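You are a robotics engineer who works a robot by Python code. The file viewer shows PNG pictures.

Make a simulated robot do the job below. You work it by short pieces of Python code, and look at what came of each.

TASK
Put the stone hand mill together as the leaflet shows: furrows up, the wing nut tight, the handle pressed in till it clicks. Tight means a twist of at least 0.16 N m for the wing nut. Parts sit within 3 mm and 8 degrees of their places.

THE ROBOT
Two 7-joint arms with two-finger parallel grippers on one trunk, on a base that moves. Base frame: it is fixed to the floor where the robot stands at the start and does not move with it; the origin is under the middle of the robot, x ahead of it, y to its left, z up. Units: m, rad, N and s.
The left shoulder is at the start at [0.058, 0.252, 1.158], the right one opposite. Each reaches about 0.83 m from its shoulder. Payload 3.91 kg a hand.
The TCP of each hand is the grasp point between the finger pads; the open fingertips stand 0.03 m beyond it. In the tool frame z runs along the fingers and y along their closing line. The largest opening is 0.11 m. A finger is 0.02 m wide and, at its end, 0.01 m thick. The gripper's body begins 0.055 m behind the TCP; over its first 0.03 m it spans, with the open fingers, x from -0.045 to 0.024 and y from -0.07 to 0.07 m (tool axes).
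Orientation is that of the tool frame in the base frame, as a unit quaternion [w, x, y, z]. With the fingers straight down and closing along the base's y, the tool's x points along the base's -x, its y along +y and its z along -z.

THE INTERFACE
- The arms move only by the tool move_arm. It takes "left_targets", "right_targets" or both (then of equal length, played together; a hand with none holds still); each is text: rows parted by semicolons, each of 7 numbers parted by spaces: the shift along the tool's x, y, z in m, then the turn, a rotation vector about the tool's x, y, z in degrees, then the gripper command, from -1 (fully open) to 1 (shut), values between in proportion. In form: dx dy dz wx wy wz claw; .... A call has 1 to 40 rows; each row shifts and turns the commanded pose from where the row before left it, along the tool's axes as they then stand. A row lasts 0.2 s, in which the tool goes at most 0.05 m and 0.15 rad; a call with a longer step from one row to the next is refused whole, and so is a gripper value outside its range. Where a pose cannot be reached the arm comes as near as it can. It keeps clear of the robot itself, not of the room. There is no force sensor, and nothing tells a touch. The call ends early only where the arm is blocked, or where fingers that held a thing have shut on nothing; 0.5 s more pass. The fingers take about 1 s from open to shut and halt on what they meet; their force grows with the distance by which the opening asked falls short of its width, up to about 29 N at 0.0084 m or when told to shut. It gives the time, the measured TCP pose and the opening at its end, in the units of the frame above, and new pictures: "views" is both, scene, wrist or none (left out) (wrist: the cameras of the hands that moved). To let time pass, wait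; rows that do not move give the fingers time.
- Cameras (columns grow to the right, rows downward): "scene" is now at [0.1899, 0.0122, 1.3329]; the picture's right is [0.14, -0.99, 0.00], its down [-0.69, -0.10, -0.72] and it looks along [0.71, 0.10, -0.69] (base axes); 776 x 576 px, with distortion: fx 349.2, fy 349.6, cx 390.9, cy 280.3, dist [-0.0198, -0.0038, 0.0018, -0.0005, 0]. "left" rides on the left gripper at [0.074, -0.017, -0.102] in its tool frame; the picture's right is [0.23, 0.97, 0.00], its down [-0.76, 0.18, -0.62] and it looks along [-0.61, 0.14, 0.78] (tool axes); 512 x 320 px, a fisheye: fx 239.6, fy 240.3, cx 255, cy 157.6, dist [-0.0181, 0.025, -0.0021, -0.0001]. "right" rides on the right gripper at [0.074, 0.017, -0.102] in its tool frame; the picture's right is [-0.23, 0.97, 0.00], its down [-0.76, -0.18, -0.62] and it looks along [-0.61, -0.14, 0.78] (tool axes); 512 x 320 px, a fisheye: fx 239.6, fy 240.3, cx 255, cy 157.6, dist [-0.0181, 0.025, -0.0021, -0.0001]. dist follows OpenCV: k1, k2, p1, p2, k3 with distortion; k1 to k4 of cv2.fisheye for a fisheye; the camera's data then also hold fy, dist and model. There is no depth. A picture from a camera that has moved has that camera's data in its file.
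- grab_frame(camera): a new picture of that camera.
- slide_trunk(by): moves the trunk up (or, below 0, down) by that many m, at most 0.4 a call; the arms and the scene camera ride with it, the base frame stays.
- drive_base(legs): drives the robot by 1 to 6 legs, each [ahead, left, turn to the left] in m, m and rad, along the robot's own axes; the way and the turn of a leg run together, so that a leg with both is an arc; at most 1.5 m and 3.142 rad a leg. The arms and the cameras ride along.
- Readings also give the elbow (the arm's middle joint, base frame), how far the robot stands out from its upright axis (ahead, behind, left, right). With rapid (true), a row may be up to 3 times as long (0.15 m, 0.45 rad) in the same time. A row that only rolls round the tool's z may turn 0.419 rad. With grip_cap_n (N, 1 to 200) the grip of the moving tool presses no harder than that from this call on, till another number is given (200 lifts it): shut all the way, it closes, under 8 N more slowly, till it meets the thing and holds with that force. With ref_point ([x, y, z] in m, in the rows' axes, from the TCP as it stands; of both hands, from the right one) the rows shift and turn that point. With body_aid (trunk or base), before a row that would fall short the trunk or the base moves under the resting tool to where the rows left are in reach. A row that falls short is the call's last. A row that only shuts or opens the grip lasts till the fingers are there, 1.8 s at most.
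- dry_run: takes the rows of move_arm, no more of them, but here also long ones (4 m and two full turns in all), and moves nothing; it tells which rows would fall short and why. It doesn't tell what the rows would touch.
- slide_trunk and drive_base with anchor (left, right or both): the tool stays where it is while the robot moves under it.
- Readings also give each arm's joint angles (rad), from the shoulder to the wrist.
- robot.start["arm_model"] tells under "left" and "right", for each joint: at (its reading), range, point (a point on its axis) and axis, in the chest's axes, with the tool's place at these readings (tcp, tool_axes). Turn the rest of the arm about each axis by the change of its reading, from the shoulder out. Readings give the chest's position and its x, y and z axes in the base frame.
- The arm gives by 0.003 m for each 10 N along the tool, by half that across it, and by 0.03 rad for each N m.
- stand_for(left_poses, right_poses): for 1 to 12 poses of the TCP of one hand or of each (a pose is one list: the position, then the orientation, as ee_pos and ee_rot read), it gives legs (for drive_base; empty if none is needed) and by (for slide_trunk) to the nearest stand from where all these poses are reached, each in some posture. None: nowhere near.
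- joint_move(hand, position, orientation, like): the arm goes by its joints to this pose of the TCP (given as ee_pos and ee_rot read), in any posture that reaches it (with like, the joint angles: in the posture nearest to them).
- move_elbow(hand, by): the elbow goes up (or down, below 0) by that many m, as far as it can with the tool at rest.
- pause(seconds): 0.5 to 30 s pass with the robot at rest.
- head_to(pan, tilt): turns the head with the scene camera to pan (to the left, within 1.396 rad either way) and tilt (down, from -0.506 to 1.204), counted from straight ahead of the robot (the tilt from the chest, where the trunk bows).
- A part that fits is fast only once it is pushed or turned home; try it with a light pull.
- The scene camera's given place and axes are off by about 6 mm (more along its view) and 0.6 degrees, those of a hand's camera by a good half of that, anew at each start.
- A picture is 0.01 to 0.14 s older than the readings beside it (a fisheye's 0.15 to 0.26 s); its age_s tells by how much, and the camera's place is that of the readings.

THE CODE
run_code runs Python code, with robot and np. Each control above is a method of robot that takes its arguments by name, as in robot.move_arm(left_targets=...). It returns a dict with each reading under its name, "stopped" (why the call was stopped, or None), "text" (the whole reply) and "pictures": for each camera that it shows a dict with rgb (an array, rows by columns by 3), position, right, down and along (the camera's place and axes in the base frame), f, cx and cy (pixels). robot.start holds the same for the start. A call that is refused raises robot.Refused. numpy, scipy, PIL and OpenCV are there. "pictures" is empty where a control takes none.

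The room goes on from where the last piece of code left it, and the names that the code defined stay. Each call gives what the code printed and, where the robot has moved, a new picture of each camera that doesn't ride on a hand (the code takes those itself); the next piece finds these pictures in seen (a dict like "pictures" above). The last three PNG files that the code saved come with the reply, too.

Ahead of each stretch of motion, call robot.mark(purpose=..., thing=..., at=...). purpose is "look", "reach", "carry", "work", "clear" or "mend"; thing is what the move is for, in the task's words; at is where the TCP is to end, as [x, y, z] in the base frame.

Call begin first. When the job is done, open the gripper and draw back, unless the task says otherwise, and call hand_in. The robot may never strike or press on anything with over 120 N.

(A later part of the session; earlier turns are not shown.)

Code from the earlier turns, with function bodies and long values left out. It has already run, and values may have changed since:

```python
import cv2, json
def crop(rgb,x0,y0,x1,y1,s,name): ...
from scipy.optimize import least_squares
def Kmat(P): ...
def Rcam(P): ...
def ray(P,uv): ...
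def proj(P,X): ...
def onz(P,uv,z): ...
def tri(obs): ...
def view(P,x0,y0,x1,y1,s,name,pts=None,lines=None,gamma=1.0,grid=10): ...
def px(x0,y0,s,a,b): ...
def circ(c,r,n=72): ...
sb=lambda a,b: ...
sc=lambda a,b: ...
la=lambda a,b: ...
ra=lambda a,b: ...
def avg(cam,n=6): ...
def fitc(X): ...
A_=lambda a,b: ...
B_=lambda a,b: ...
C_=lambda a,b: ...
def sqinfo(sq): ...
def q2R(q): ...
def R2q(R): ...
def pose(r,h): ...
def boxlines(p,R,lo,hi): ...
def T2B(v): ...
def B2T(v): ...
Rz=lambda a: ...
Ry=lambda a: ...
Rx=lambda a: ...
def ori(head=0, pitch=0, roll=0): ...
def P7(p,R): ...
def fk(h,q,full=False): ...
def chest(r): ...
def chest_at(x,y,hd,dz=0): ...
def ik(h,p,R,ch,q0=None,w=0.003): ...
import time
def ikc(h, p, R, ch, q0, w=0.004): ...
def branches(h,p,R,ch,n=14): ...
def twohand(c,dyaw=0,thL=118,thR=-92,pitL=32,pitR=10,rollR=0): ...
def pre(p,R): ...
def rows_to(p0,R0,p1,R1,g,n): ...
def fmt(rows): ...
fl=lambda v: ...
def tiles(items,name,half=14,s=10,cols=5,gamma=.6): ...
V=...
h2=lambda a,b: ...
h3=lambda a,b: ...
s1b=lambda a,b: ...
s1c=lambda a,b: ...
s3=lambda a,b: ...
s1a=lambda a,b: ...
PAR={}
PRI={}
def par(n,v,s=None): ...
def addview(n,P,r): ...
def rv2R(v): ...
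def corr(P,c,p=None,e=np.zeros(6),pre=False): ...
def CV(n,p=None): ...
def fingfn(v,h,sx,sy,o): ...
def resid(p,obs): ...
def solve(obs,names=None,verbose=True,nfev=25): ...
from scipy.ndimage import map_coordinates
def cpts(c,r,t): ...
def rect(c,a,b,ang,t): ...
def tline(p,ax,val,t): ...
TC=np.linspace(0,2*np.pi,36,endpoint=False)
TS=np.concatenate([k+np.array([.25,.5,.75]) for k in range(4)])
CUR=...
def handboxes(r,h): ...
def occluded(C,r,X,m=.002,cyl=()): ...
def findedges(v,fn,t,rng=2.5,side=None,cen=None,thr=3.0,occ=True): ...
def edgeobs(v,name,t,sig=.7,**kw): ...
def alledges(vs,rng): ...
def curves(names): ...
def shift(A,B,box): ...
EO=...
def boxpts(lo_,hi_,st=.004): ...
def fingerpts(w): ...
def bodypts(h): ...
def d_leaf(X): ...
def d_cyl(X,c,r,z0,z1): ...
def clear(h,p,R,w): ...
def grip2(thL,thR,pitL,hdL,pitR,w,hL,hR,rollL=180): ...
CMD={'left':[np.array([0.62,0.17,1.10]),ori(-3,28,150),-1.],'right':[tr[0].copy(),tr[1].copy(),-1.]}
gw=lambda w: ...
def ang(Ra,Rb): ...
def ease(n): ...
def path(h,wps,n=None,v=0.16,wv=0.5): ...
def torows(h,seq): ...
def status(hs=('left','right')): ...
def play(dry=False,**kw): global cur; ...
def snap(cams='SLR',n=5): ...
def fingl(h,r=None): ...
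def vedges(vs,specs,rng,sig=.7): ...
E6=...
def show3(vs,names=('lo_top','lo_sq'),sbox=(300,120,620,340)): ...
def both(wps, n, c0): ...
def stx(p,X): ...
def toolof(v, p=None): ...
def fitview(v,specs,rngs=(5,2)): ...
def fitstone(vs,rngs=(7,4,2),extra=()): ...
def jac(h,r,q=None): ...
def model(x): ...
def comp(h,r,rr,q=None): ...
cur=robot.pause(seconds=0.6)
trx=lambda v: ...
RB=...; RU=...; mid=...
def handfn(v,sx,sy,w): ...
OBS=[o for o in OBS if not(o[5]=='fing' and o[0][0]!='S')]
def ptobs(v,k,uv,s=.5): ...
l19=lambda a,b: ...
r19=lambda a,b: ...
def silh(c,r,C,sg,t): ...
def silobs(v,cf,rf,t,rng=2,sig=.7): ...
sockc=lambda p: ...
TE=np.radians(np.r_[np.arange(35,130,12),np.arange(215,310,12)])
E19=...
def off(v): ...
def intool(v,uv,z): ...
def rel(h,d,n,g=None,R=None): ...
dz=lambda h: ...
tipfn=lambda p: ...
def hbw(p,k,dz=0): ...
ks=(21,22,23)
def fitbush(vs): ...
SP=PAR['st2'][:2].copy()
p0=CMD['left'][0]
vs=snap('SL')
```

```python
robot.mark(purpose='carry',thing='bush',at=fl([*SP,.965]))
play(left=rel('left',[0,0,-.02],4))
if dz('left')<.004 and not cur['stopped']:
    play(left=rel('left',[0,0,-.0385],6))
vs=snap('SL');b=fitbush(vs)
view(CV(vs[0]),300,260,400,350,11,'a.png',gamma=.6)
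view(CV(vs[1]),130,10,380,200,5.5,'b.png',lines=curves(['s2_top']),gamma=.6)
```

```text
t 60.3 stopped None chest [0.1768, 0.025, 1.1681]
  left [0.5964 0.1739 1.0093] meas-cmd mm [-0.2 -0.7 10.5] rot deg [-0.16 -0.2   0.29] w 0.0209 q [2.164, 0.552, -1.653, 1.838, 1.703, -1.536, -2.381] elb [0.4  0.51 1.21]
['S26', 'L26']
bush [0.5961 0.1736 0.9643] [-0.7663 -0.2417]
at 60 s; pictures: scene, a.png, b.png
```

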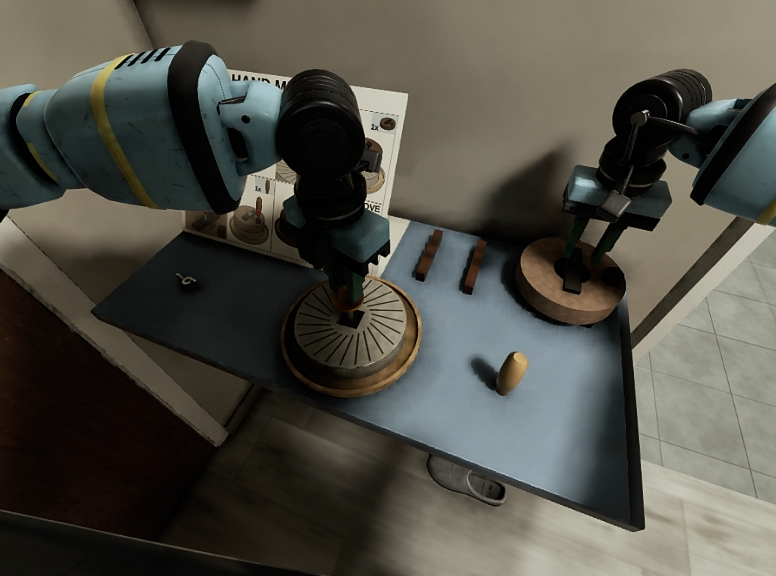

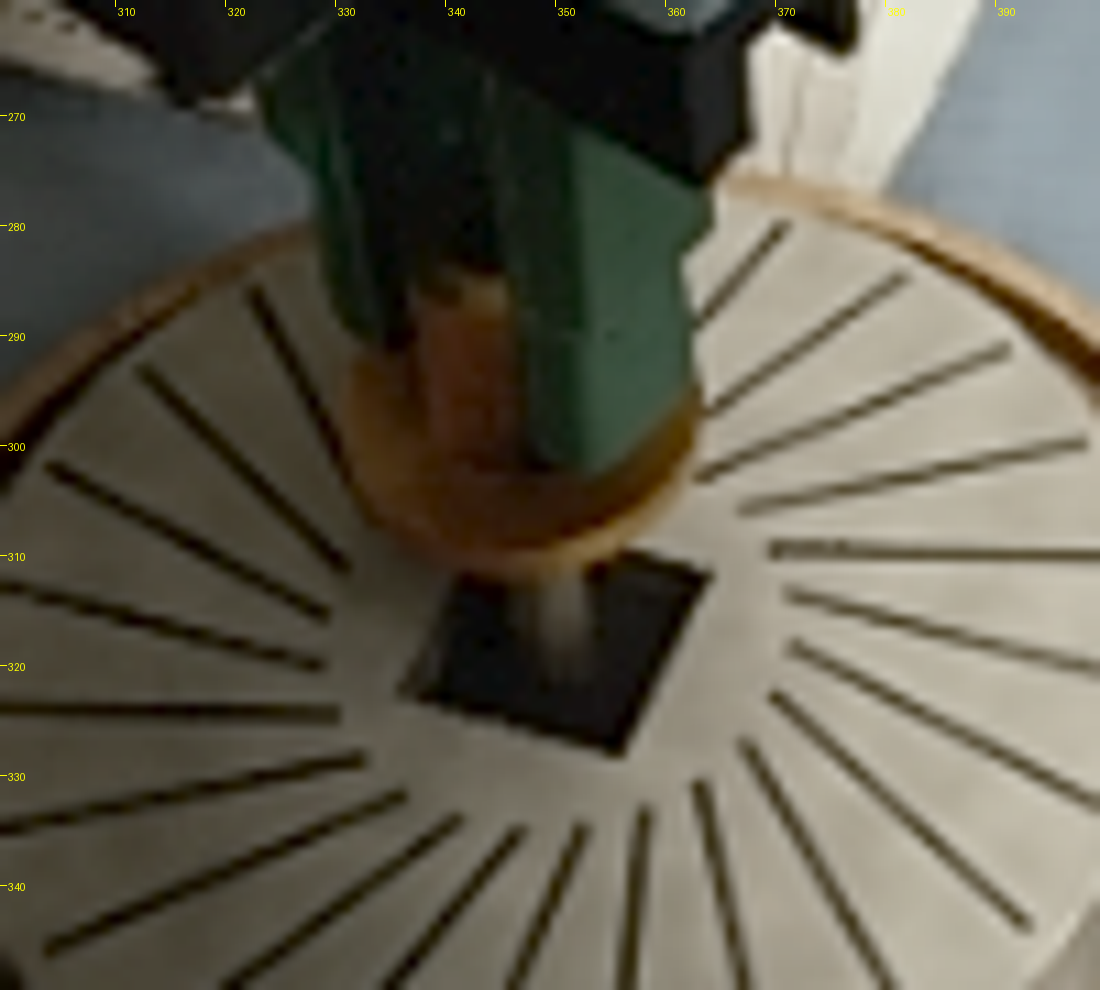

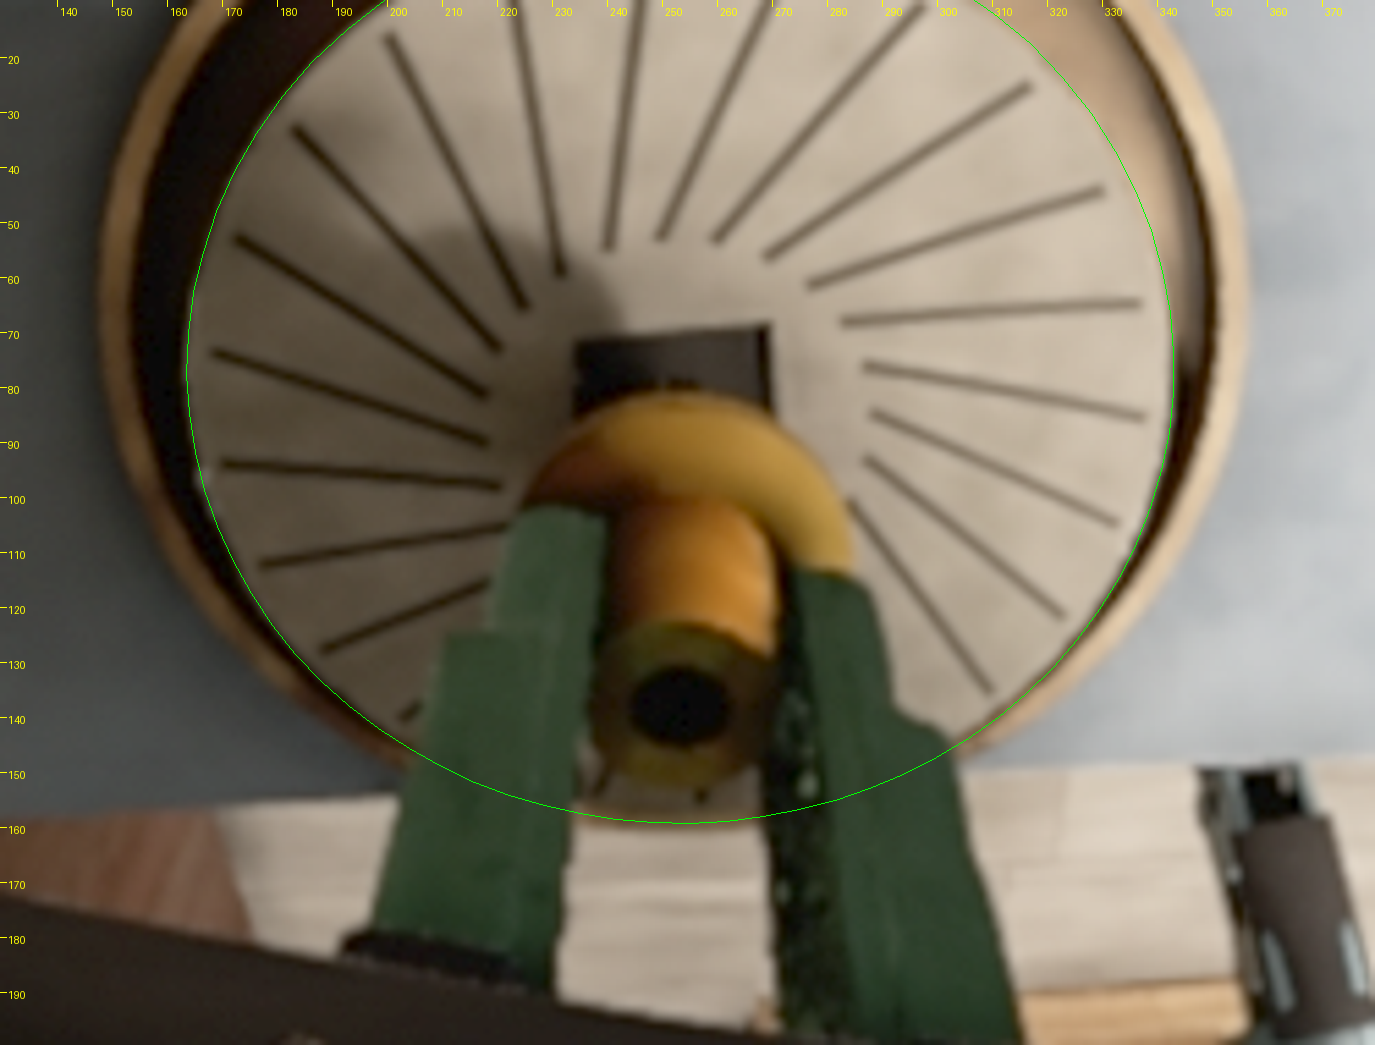

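```python
p0=CMD['left'][0]
play(left=[[p0+d,RB,1] for d in([.0003,.0001,.006],[.0007,.0002,.0095],[.0011,.0003,.009],[.0011,.0003,.006],[.001,.0003,.002])])
vs=snap('SL');b=fitbush(vs)
```

```text
t 61.6 stopped None chest [0.1788, 0.0258, 1.1673]
  left [0.5984 0.1755 1.0022] meas-cmd mm [0.8 0.6 1.4] rot deg [-0.06  0.25  0.18] w 0.0209 q [2.15, 0.555, -1.656, 1.84, 1.693, -1.529, -2.382] elb [0.4  0.51 1.2 ]
['S27', 'L27']
bush [0.5974 0.175  0.9579] [0.5594 1.0896]
at 62 s; pictures: scene
```

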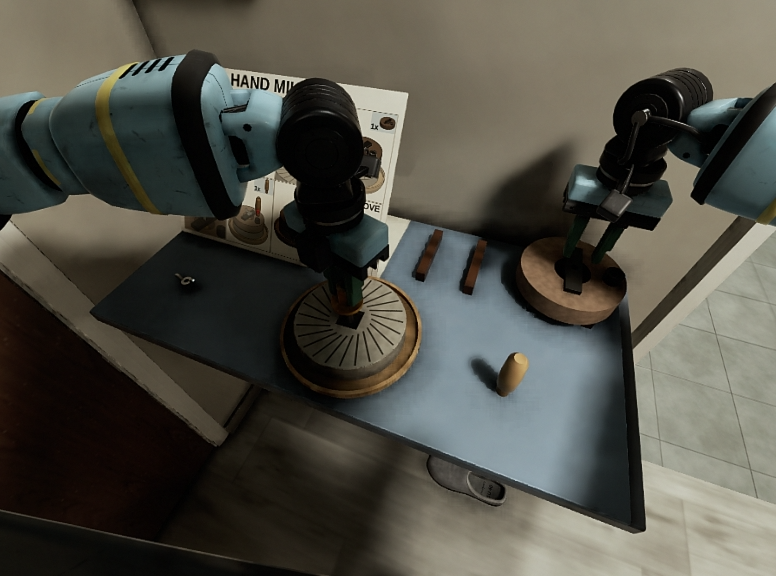

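```python
play(left=rel('left',[0,-.0003,-.040],7))
vs=snap('SL');b=fitbush(vs)
view(CV(vs[0]),300,260,400,350,11,'a.png',gamma=.6)
view(CV(vs[1]),130,10,380,200,5.5,'b.png',lines=curves(['s2_top'])+[np.linspace([*SP,.9125],[*SP,.9807],5)],gamma=.6)
```

```text
t 63.2 stopped None chest [0.1784, 0.0238, 1.1665]
  left [0.5987 0.1761 0.9663] meas-cmd mm [1.1 1.5 5.5] rot deg [0.   0.   0.18] w 0.0209 q [2.105, 0.552, -1.705, 1.845, 1.635, -1.468, -2.374] elb [0.4  0.51 1.18]
['S28', 'L28']
bush [0.5978 0.1746 0.921 ] [0.9513 0.72  ]
at 63 s; pictures: scene, a.png, b.png
```

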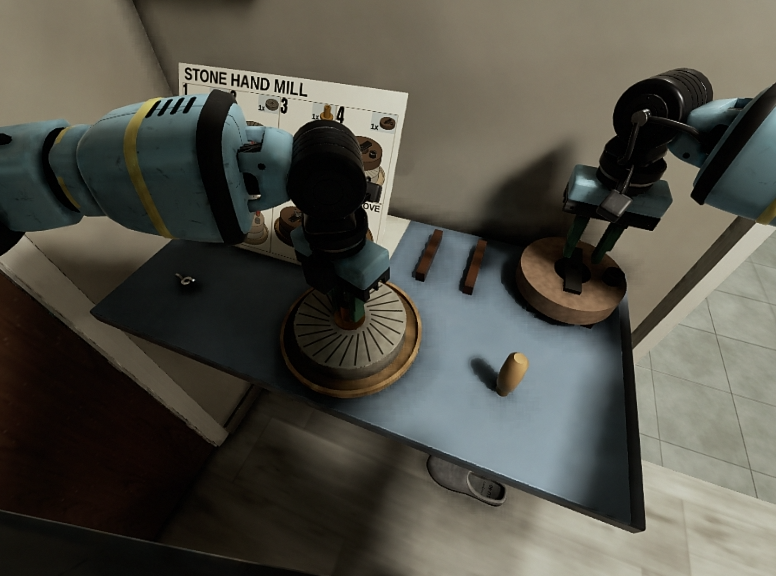

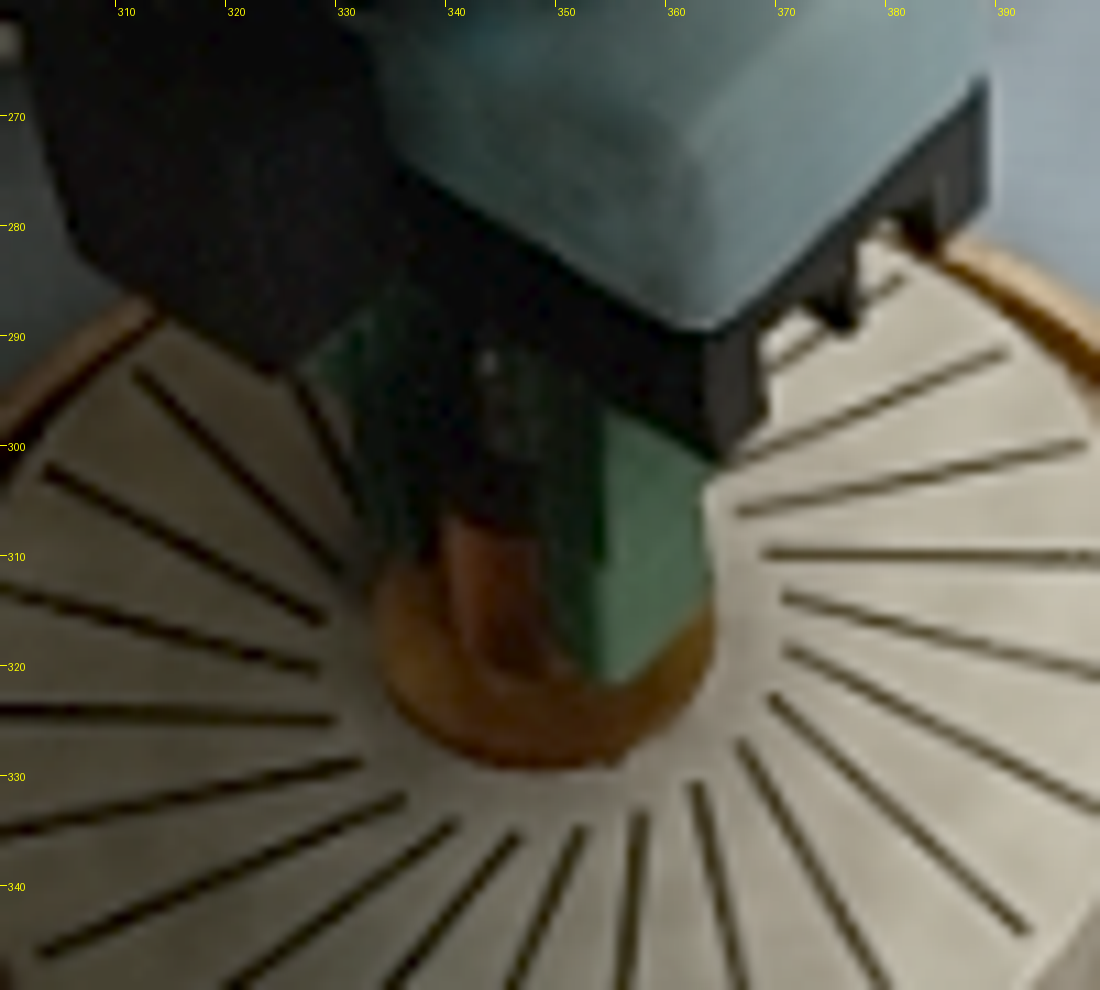

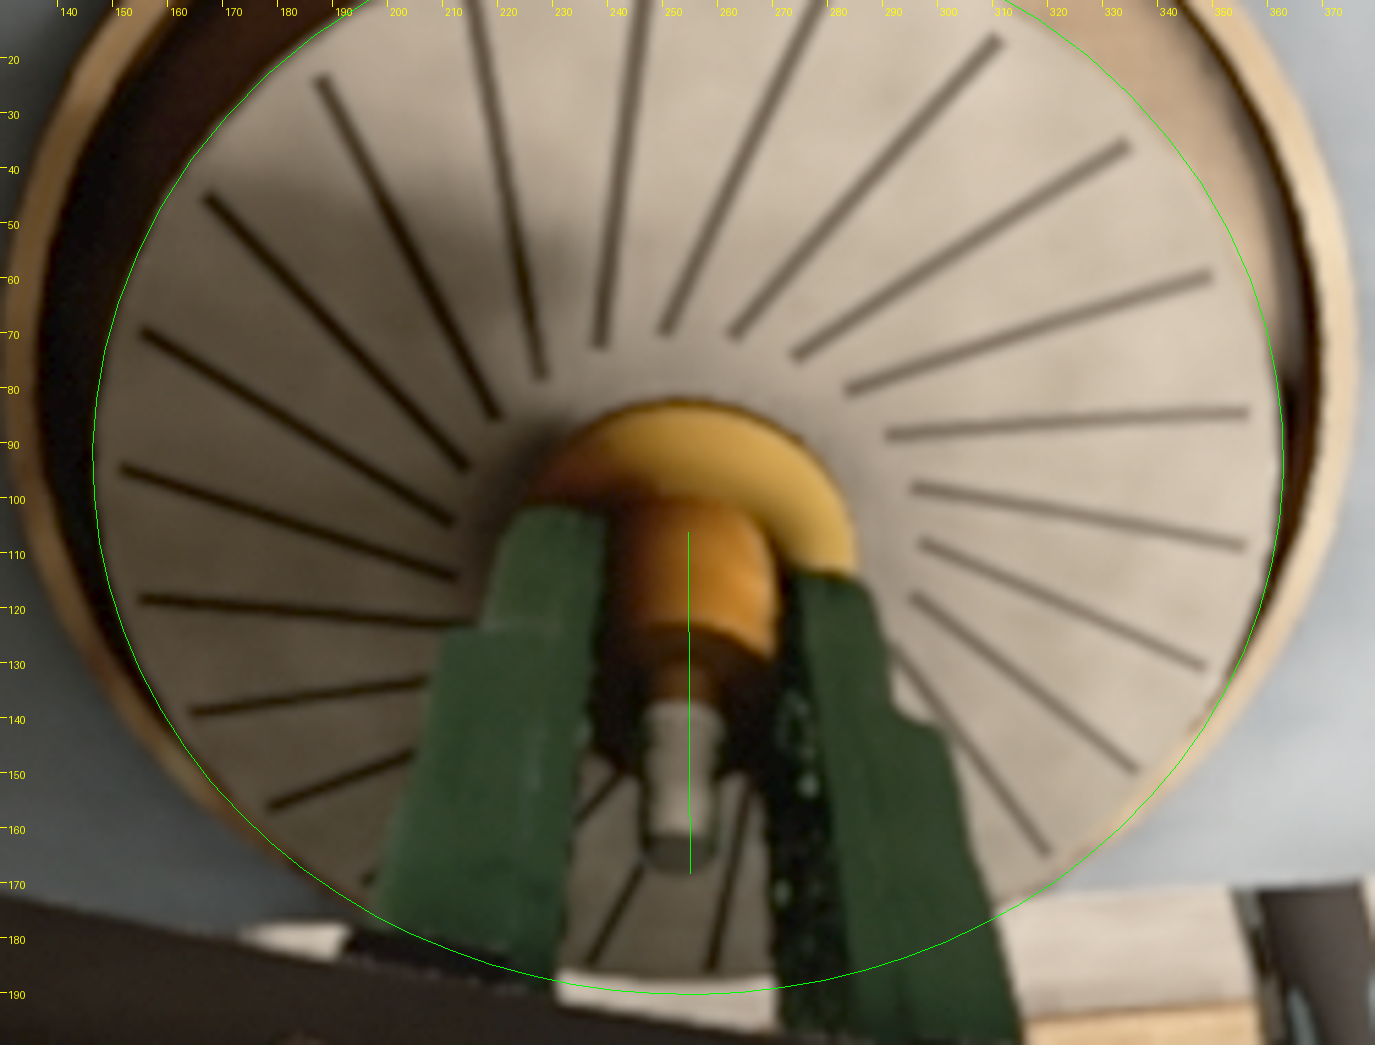

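```python
robot.mark(purpose='clear',thing='bush',at=fl([*SP,1.03]))
p0=CMD['left'][0]
play(left=[[p0+[0,0,.003],RB,gw(.04)],[p0+[0,0,.003],RB,gw(.04)],[p0+[0,0,.003],RB,gw(.04)],[p0+[0,0,.003],RB,gw(.04)]])
if cur['left_gripper_width']>.03:
    play(left=rel('left',[0,0,.06],4))
vs=snap('SL',8)
view(CV(vs[0]),320,275,380,335,16,'a.png',gamma=.6)
view(CV(vs[1]),200,40,310,130,11,'b.png',gamma=.6)
```

```text
t 64.1 stopped None chest [0.1791, 0.0244, 1.1665]
  left [0.5958 0.1748 0.963 ] meas-cmd mm [-1.8  0.2 -0.8] rot deg [0.   0.   0.18] w 0.0399 q [2.101, 0.552, -1.709, 1.85, 1.63, -1.464, -2.37] elb [0.4  0.51 1.18]
t 65.4 stopped None chest [0.179, 0.0244, 1.1665]
  left [0.5981 0.1752 1.0245] meas-cmd mm [0.5 0.6 0.7] rot deg [0.   0.   0.18] w 0.0399 q [2.183, 0.55, -1.623, 1.831, 1.731, -1.571, -2.382] elb [0.4  0.51 1.21]
['S29', 'L29']
at 65 s; pictures: scene, a.png, b.png
```

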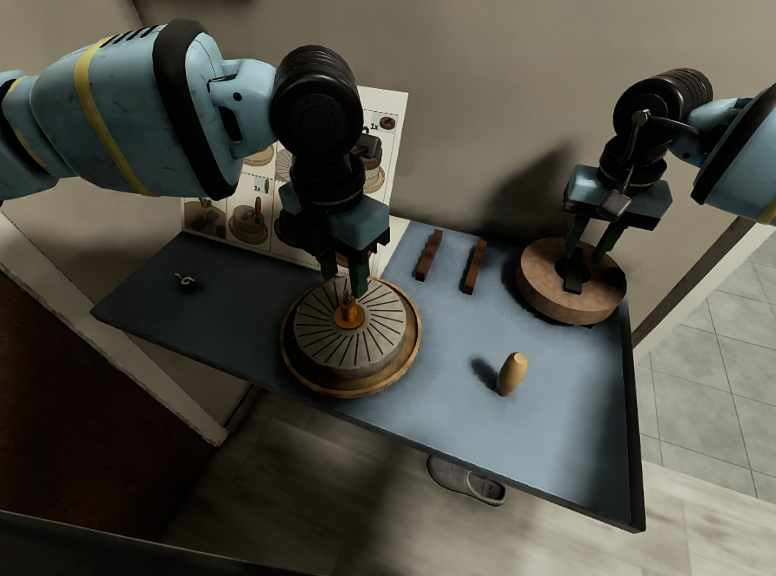

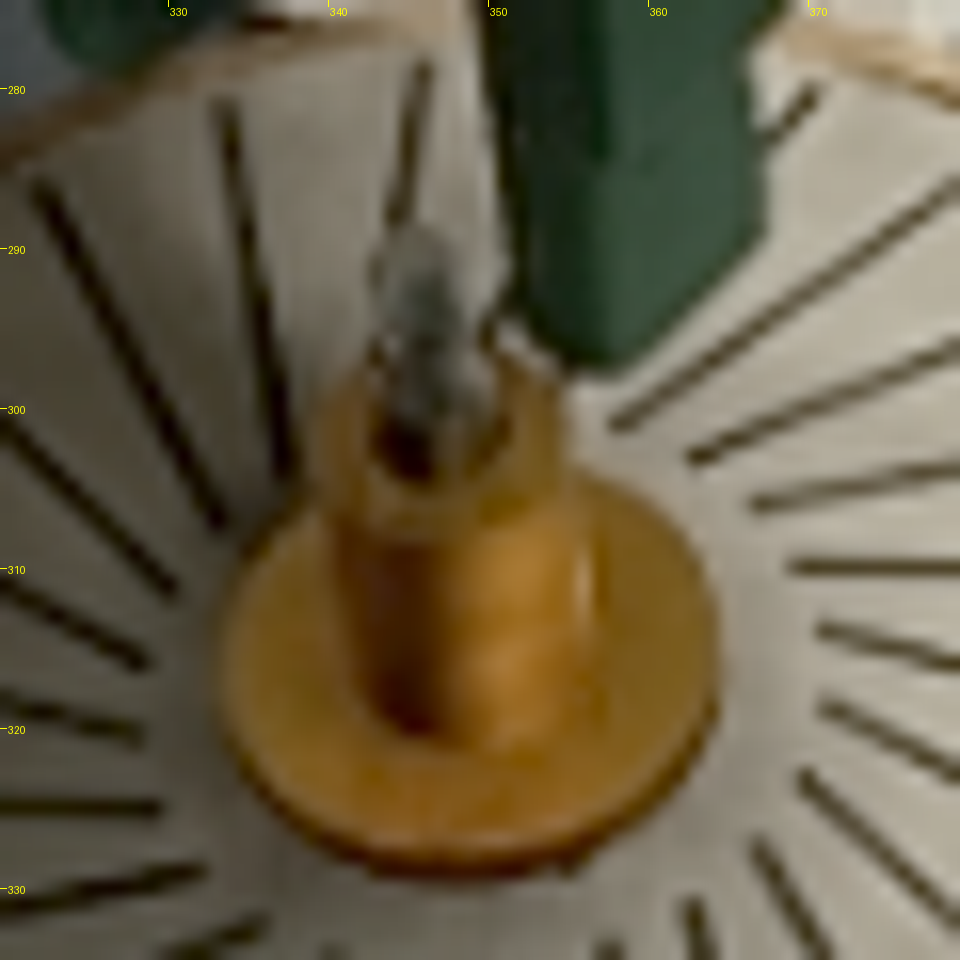

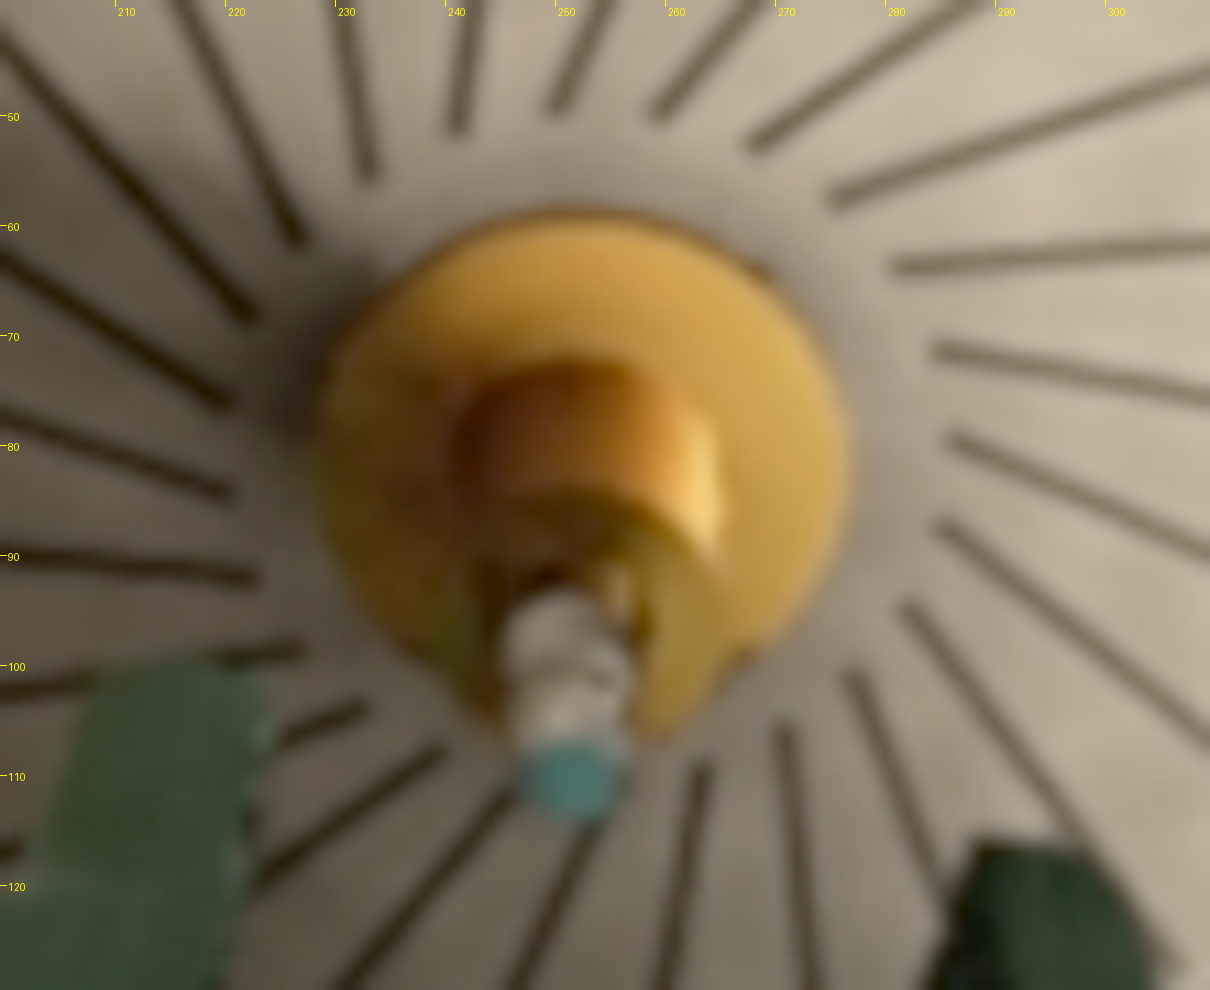

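```python
def plan(v,c,z,half=.09,n=900,gamma=.7):
    C=CV(v);g=(np.arange(n)-n/2+.5)*2*half/n;X=np.stack(np.meshgrid(c[1]-g,c[0]-g)[::-1]+(np.full((n,n),z),),-1) if isinstance(np.meshgrid(g,g),tuple) else np.stack(np.meshgrid(c[1]-g,c[0]-g)[::-1]+[np.full((n,n),z)],-1)
    uv=proj(C,X.reshape(-1,3)).reshape(n,n,2).astype(np.float32)
    return cv2.remap((255*(C['rgb']/255.)**gamma).astype(np.uint8),uv[...,0],uv[...,1],cv2.INTER_CUBIC)
def phase(v,c,r):
    t=np.linspace(0,2*np.pi,1440,endpoint=False);uv=proj(CV(v),cpts(c,r,t));g=np.log(5+map_coordinates(V[v][0]['rgb'].mean(2),[uv[:,1],uv[:,0]],order=1,mode='nearest'))
    return (np.angle(-(g*np.exp(24j*t)).sum())/24)
rs=np.arange(.034,.075,.005);ph=np.unwrap([24*phase('S19',PAR['st2'][:3],r) for r in rs])/24;print(np.degrees(ph))
s=least_squares(lambda x:x[0]-np.arcsin(x[1]/rs)-ph,[0,0.0]);print(s.x,s.fun)
par('fur',[s.x[1]],[.003]);par('ph2',[s.x[0]])
par('ph1',[phase('L4',PAR['lo'][:3],.055)+np.arcsin(s.x[1]/.055)])
def furpts(c,ph,e,k,d):
    a=ph+k*2*np.pi/24;return np.c_[c[0]+d*np.cos(a)+e*np.sin(a),c[1]+d*np.sin(a)-e*np.cos(a),c[2]+0*a]
def ridgeobs(v,cf,rng=2.5,sig=.35):
    C=CV(v);k=np.repeat(np.arange(24),3);d=np.tile([.035,.052,.070],24)
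    fn=lambda p,k,d:furpts(*cf(p),p['fur'][0],k,d)
    X=fn(PAR,k,d);uv=proj(C,X);tg=proj(C,fn(PAR,k,d+1e-4))-uv;tg/=np.linalg.norm(tg,axis=1)[:,None];n=np.c_[-tg[:,1],tg[:,0]]
    H,W=C['rgb'].shape[:2];ok=(uv[:,0]>6)&(uv[:,0]<W-7)&(uv[:,1]>6)&(uv[:,1]<H-7)&~occluded(C,V[v][1],X,.004)
    if v[0]!='S': ok&=np.hypot(uv[:,0]-255,uv[:,1]-158)<258
    s=np.arange(-rng,rng+.01,.05);img=np.log(5+C['rgb'].mean(2));wd=1.8 if v[0]=='S' else 2.5
    def samp(o):
        q=uv[:,None,:]+n[:,None,:]*(s[None,:,None]+o)
        return np.mean([map_coordinates(img,[q[...,1]+j*tg[:,1,None],q[...,0]+j*tg[:,0,None]],order=3,mode='nearest') for j in(-1.5,0,1.5)],axis=0)
    a,b,c=samp(-wd),(samp(-.5)+samp(.5))/2,samp(wd);g=(a+c)/2-b;i=g.argmax(1);gm=g.max(1);r_=np.arange(len(i))
    ok&=(i>1)&(i<len(s)-2)&(gm>.1)&(np.abs(a-c)[r_,i]<.6*gm)
    k,d=k[ok],d[ok]
    return [(v,(lambda p:fn(p,k,d)),(uv+n*s[i][:,None])[ok],n[ok],sig,'fur')] if ok.any() else []
cf1=lambda p:(p['lo'][:3],p['ph1'][0]);cf2=lambda p:(p['st2'][:3],p['ph2'][0])
par('tip',[.5975,.1747,.980])
TIP=[('S19',(345.2,290.3)),('S29',px(320,275,16,415,250)),('L29',px(200,40,11,572,783)),('L28',px(130,10,5.5,680,853))]
for v,uv in TIP: ptobs(v,'tip',uv,.35)
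v1=['S2','L4','L6','R6','L7','R7'];v2=['S19','L19','L21','L28','S29','L29']
for v in v1+v2: PRI['v_'+v]=(np.zeros(6),np.array([.0007]*3+[.0015]*3))
par('rb_R',[0.],[.0005])
for c in 'SLR': CUR['lo_top'+c]=lambda p,t,c=c:cpts(p['lo'][:3],p['lo'][3]+p['rb_'+c][0],t)
CUR['s2_topR']=lambda p,t:cpts(p['st2'][:3],p['lo'][3]+p['rb_R'][0],t)
E19b=[o for o in E19 if o[5] not in('tr2','s2_top','s2_sq','sil','uh','so_in')]
t0=time.time()
for it in range(2):
    EF=[o for v in v1 for o in ridgeobs(v,cf1)]+[o for v in v2 for o in ridgeobs(v,cf2)]+[o for v in v2 for o in edgeobs(v,'s2_top'+v[0],TC,rng=2.5,sig=.8)]+[o for v in('L7','R7') for o in edgeobs(v,'lo_top'+v[0],TC,rng=2.5,sig=.8)]
    ALL=OBS+EO+E6+E19b+EF;used={o[0] for o in ALL}
    solve(ALL,names=[n for n in PAR if n not in('st','hb','hbd','hbt','ztip','sp2','spr') and (n[:2]!='v_' or n[2:] in used)],verbose=False,nfev=7)
    PAR['st2'][3]=-0.105
print(time.time()-t0)
for n in('cam_S','cam_L','cam_R','int_S','int_L','int_R','fing','lo','up','st2','tip','sptop','ntop','htop','uhole','fur','rb_S','rb_L','rb_R','tb','sock'):print(n,PAR[n])
for o,r in zip(EF,resid(PAR,EF)): print(o[0],o[5],len(r),(r*o[4]).std().round(2))
for v,uv in TIP: print(v,proj(CV(v),PAR['tip'])-uv)
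```

```text
[ 4.9461  1.8162 -0.4983 -2.5612 -4.0991 -5.441  -6.537  -7.4228 -8.1709]
[-0.3307 -0.0138] [ 0.0015 -0.0002 -0.0026 -0.0001 -0.0004  0.0007  0.001   0.0005 -0.0003]
46.653522968292236
cam_S [-0.005  -0.007   0.0015  0.0011 -0.0001  0.0034]
cam_L [-0.0002  0.0004 -0.0038 -0.0036  0.0071 -0.0037]
cam_R [ 0.0003 -0.     -0.0029  0.0034  0.0009 -0.0062]
int_S [ 0.0006 -0.6014 -0.1827]
int_L [-0.0013  0.2051 -0.6344]
int_R [0.0002 0.0961 0.1423]
fing [0.0096 0.029  0.0103]
lo [0.7843 0.0435 0.927  0.0797 0.0319 0.0316 0.2081]
up [ 0.7572 -0.1443  0.9274  0.0799  0.0338  0.0067  0.0245  0.1015 -0.1412]
st2 [ 0.5973  0.1745  0.9217 -0.105 ]
tip [0.598  0.1751 0.9805]
sptop [0.5961 0.177  0.9794]
ntop [0.6352 0.4837 0.8834]
htop [ 0.5588 -0.0498  0.9608]
uhole [ 0.7569 -0.1444  0.9353]
fur [-0.0141]
rb_S [-0.0001]
rb_L [-0.0003]
rb_R [-0.0001]
tb [ 0.8749 -0.1295  0.4545  0.8614 -0.1364  0.66  ]
sock [0.0572 0.0155 0.0136 0.009 ]
S2 fur 72 0.11
L4 fur 63 0.08
L6 fur 66 0.09
R6 fur 33 0.08
L7 fur 56 0.09
R7 fur 36 0.12
S19 fur 71 0.07
L19 fur 48 0.09
L21 fur 48 0.07
L28 fur 43 0.08
S29 fur 62 0.06
L29 fur 51 0.07
S19 s2_topS 34 0.77
L19 s2_topL 22 1.0
L21 s2_topL 22 0.42
L28 s2_topL 16 0.66
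S29 s2_topS 30 0.39
L29 s2_topL 18 0.26
L7 lo_topL 20 0.3
R7 lo_topR 20 0.72
S19 [ 0.024  -0.1045]
S29 [-0.0334  0.2698]
L29 [ 0.0769 -0.4231]
L28 [-0.068   0.2295]
at 65 s; pictures: none, as the robot has not moved
```

```python
wa=tri([(CV('L19'),l19(138,459)),(CV('S1'),s1c(215,195)),(CV('L2'),h3(797,449))]);wb=tri([(CV('L19'),l19(468,414)),(CV('S1'),s1c(385,318)),(CV('L2'),h3(753,430))]);print(wa,wb)
wang=np.degrees(np.arctan2(*(wa[0]-wb[0])[[1,0]]));print('wing angle',wang,(wa[0]+wb[0])/2)
oR=off('R19')
RN=ori(wang,0,180);NP=PAR['ntop'][:2].copy()
p0=CMD['left'][0]
sl=path('left',[([.612,.30,1.01],mid(RB,RN,.45),gw(.04)),([*NP,.95],RN,gw(.04))],n=17)
gu=np.r_[PAR['up'][:2],0.947]
sr=path('right',[(gu-oR+[0,0,.0125],RU,CMD['right'][2])],n=6);sr=[list(CMD['right'])]*11+sr
if play(dry=True,left=sl,right=sr):
    robot.mark(purpose='reach',thing='upper stone and wing nut',at=fl(gu))
    play(left=sl,right=sr);vs=snap('LR')
    view(CV(vs[0]),180,50,330,170,9,'b.png',pts=[PAR['ntop']],gamma=.6)
    view(CV(vs[1]),170,60,340,200,8,'c.png',lines=curves(['eye','uh','up_bar']),gamma=.4)
```

```text
(array([0.6384, 0.5012, 0.8921]), [[0.8, -0.7], [-0.5, -0.3], [-0.1, 0.0]]) (array([0.6326, 0.4656, 0.8917]), [[-0.7, 0.0], [-0.2, 0.1], [-0.4, -0.1]])
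wing angle 80.7239176685392 [0.6355 0.4834 0.8919]
R19 tool [ 0.7562 -0.1437  0.9894] off mm [-0.3  0.6 -0.6] [ 0.03  0.29 -0.18]
dry: every row is in reach
t 69.3 stopped None chest [0.1792, 0.0238, 1.1655]
  left [0.6343 0.4833 0.9504] meas-cmd mm [-0.9 -0.4  0.4] rot deg [ 0.07 -0.09  0.19] w 0.0399 q [2.129, 1.063, -1.799, 1.534, 1.634, -1.452, -1.354] elb [0.26 0.61 1.17]
  right [ 0.7574 -0.145   0.9609] meas-cmd mm [-0.1 -0.1  0.8] rot deg [-0.09  0.35 -0.13] w 0.0299 q [2.033, 0.557, -1.644, 1.3, -1.529, 1.525, -2.171] elb [ 0.57 -0.28  1.17]
['L30', 'R30']
at 69 s; pictures: scene, b.png, c.png
```

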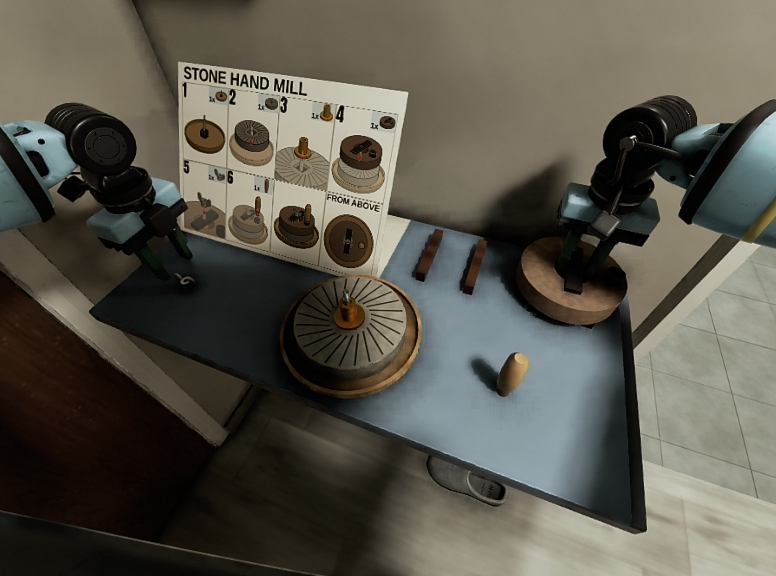

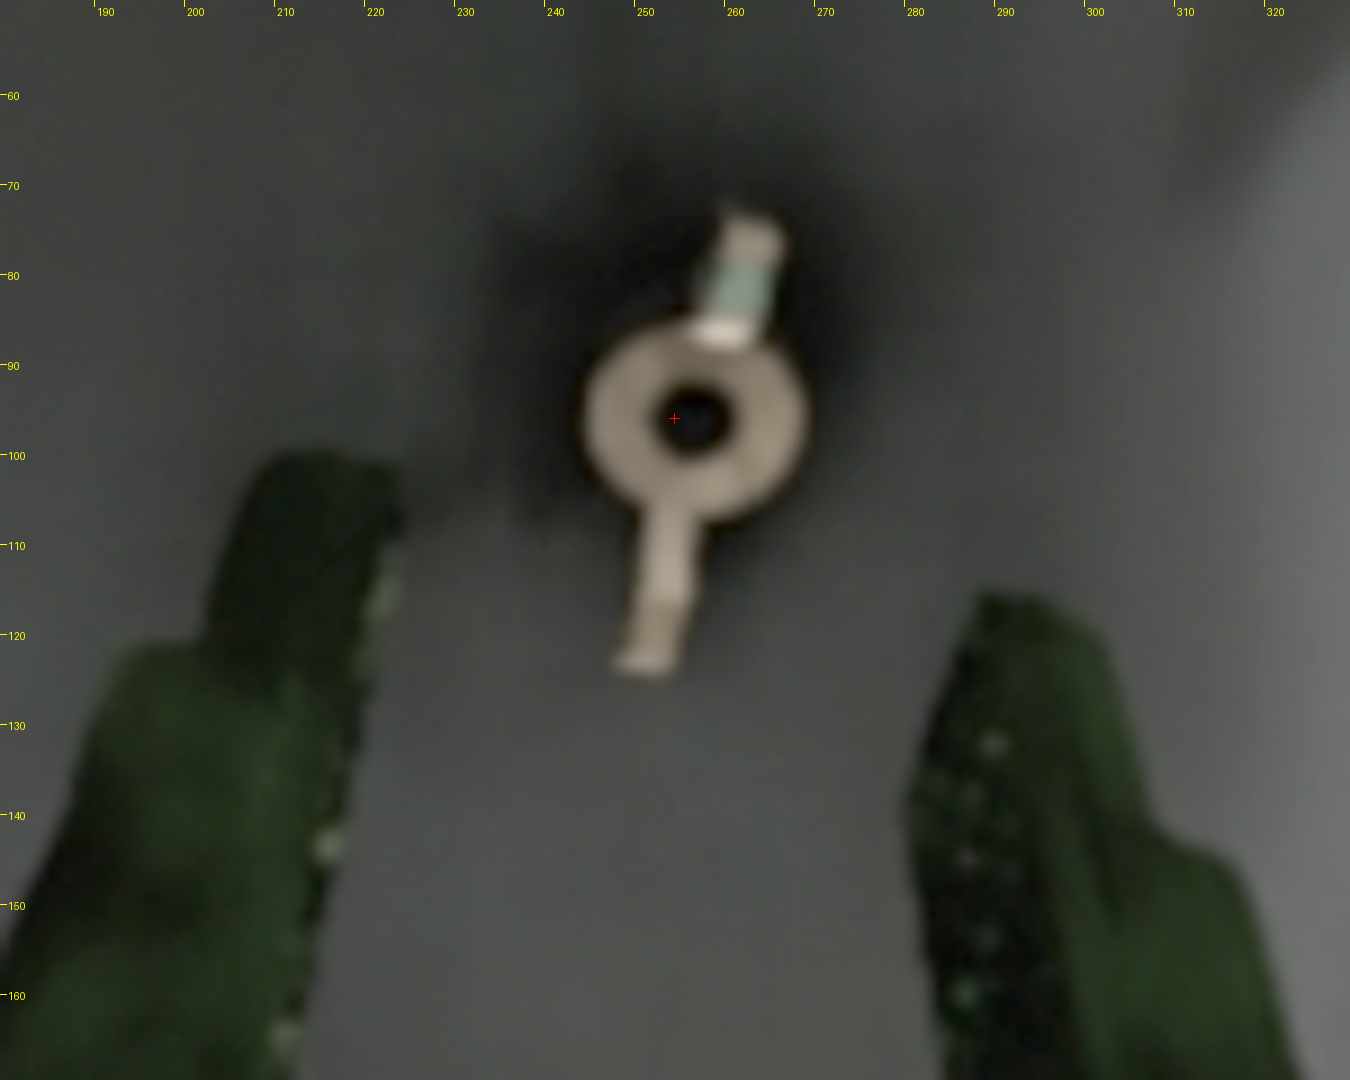

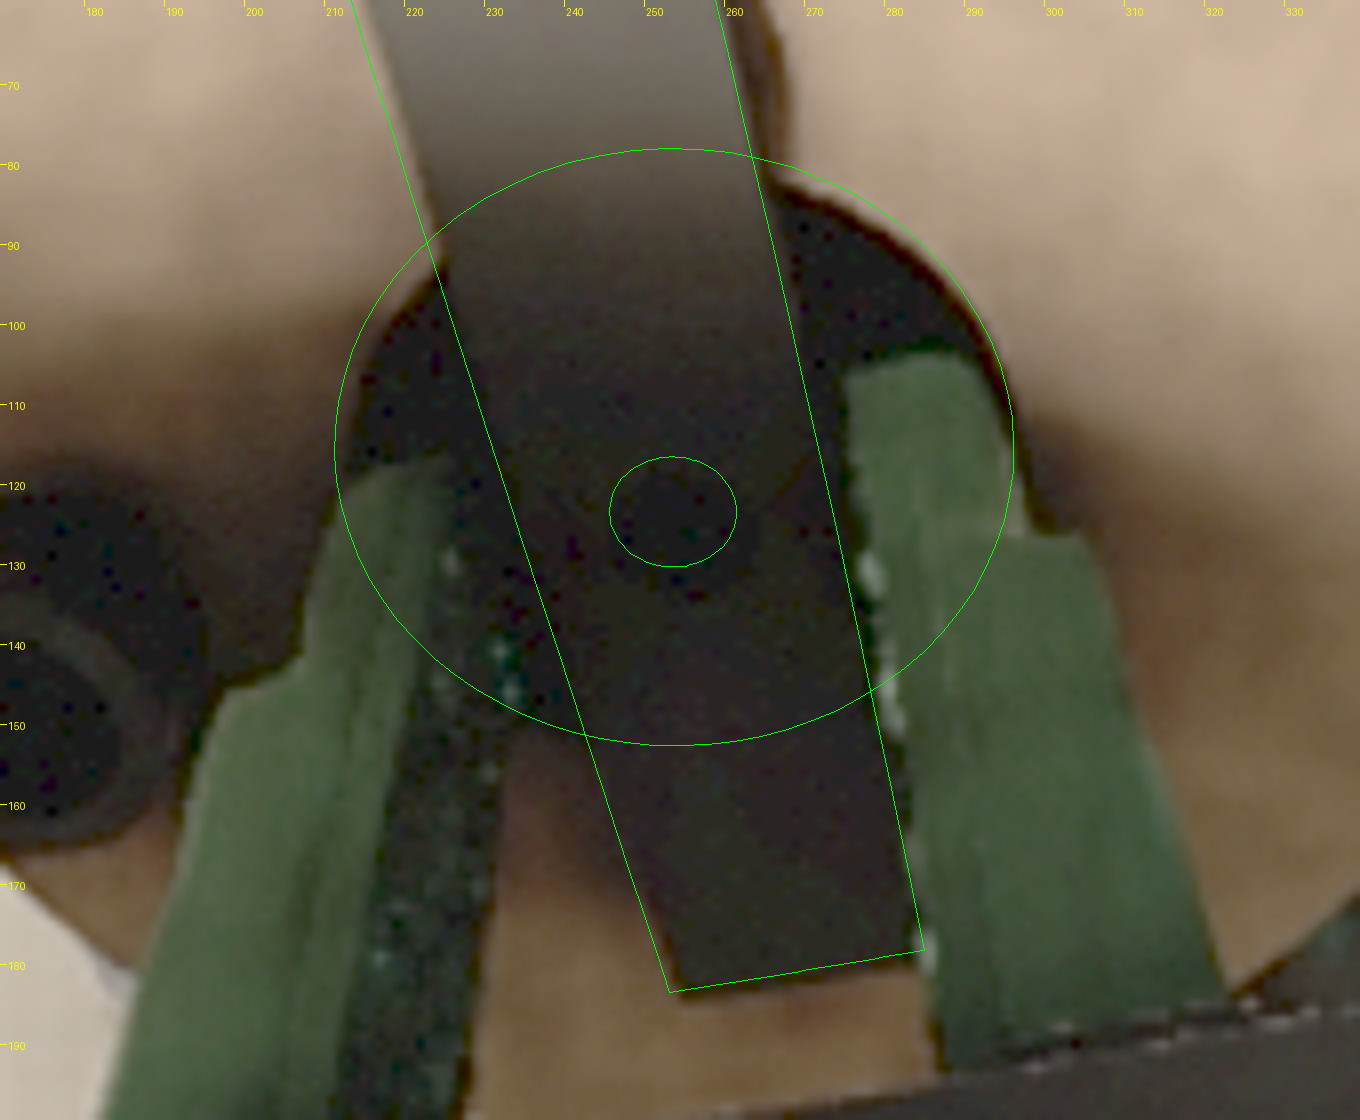

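```python
ptobs('L30','ntop',px(180,50,9,693,420),.3)
PRI['v_L30']=(np.zeros(6),np.array([.0007]*3+[.0015]*3))
solve([o for o in OBS if o[5]=='ntop'],names=['ntop','v_L30'])
PRI['v_R30']=(np.zeros(6),np.array([.001]*3+[.0015]*3))
for rng in(4,2): solve(vedges(['R30'],[('up_top',TC,None),('eye',TE,None),('up_bar',np.linspace(.05,3.95,40),None)],rng),names=['v_R30'],verbose=False)
oL=off('L30');oR=off('R30');print(PAR['up'][:2])
o2=(oL+pose(cur,'left')[0]-CMD['left'][0])/2
gn=np.r_[PAR['ntop'][:2],0.905]
print(gn-o2-CMD['left'][0],gu-oR-CMD['right'][0])
```

```text
cost 2.3162986353426818 20
ntop [0.6355 0.4837 0.8833] +- [0.0003 0.0004 0.0006]
L30 tool [0.6337 0.4828 0.9499] off mm [-1.6 -0.9 -0.1] [ 0.02 -0.11  0.21]
R30 tool [ 0.7575 -0.1448  0.9606] off mm [0.1 0.1 0.5] [ 0.05  0.28 -0.19]
[ 0.7572 -0.1443]
[ 0.0015  0.0007 -0.0452] [-0.0004  0.0005 -0.0136]
at 69 s; pictures: none, as the robot has not moved
```

```python
sl=path('left',[(gn-o2,RN,gw(.034))],n=5);sr=path('right',[(gu-oR,RU,CMD['right'][2])],n=5)
play(left=sl,right=sr)
if dz('right')<.0035 and dz('left')<.003 and not cur['stopped']:
    play(left=[[sl[-1][0],RN,1]],right=[[sr[-1][0],RU,1]])
vs=snap('SLR');vgrip=vs
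view(CV(vs[1]),180,70,330,190,9,'b.png',pts=[PAR['ntop']],gamma=.6)
view(CV(vs[2]),100,0,420,220,4.5,'c.png',lines=curves(['eye','uh','up_bar','up_top']),gamma=.4)
```

```text
t 70.9 stopped None chest [0.1791, 0.0237, 1.1655]
  left [0.6362 0.4842 0.9054] meas-cmd mm [-0.6 -0.2  0.6] rot deg [0.   0.   0.11] w 0.0338 q [2.037, 1.047, -1.808, 1.506, 1.6, -1.365, -1.363] elb [0.27 0.61 1.16]
  right [ 0.7578 -0.1427  0.9467] meas-cmd mm [0.7 1.7 0.2] rot deg [-0.1   0.24 -0.13] w 0.0299 q [2.011, 0.553, -1.649, 1.299, -1.541, 1.503, -2.168] elb [ 0.57 -0.28  1.16]
t 71.7 stopped None chest [0.179, 0.0234, 1.1655]
  left [0.6362 0.4839 0.9054] meas-cmd mm [-0.6 -0.5  0.6] rot deg [0.   0.   0.03] w 0.0167 q [2.037, 1.047, -1.806, 1.506, 1.6, -1.365, -1.363] elb [0.27 0.61 1.16]
  right [ 0.757  -0.1445  0.9468] meas-cmd mm [-0.1 -0.1  0.3] rot deg [-0.09  0.35 -0.25] w 0.0237 q [2.012, 0.553, -1.649, 1.299, -1.541, 1.504, -2.168] elb [ 0.57 -0.28  1.16]
['S31', 'L31', 'R31']
at 72 s; pictures: scene, b.png, c.png
```

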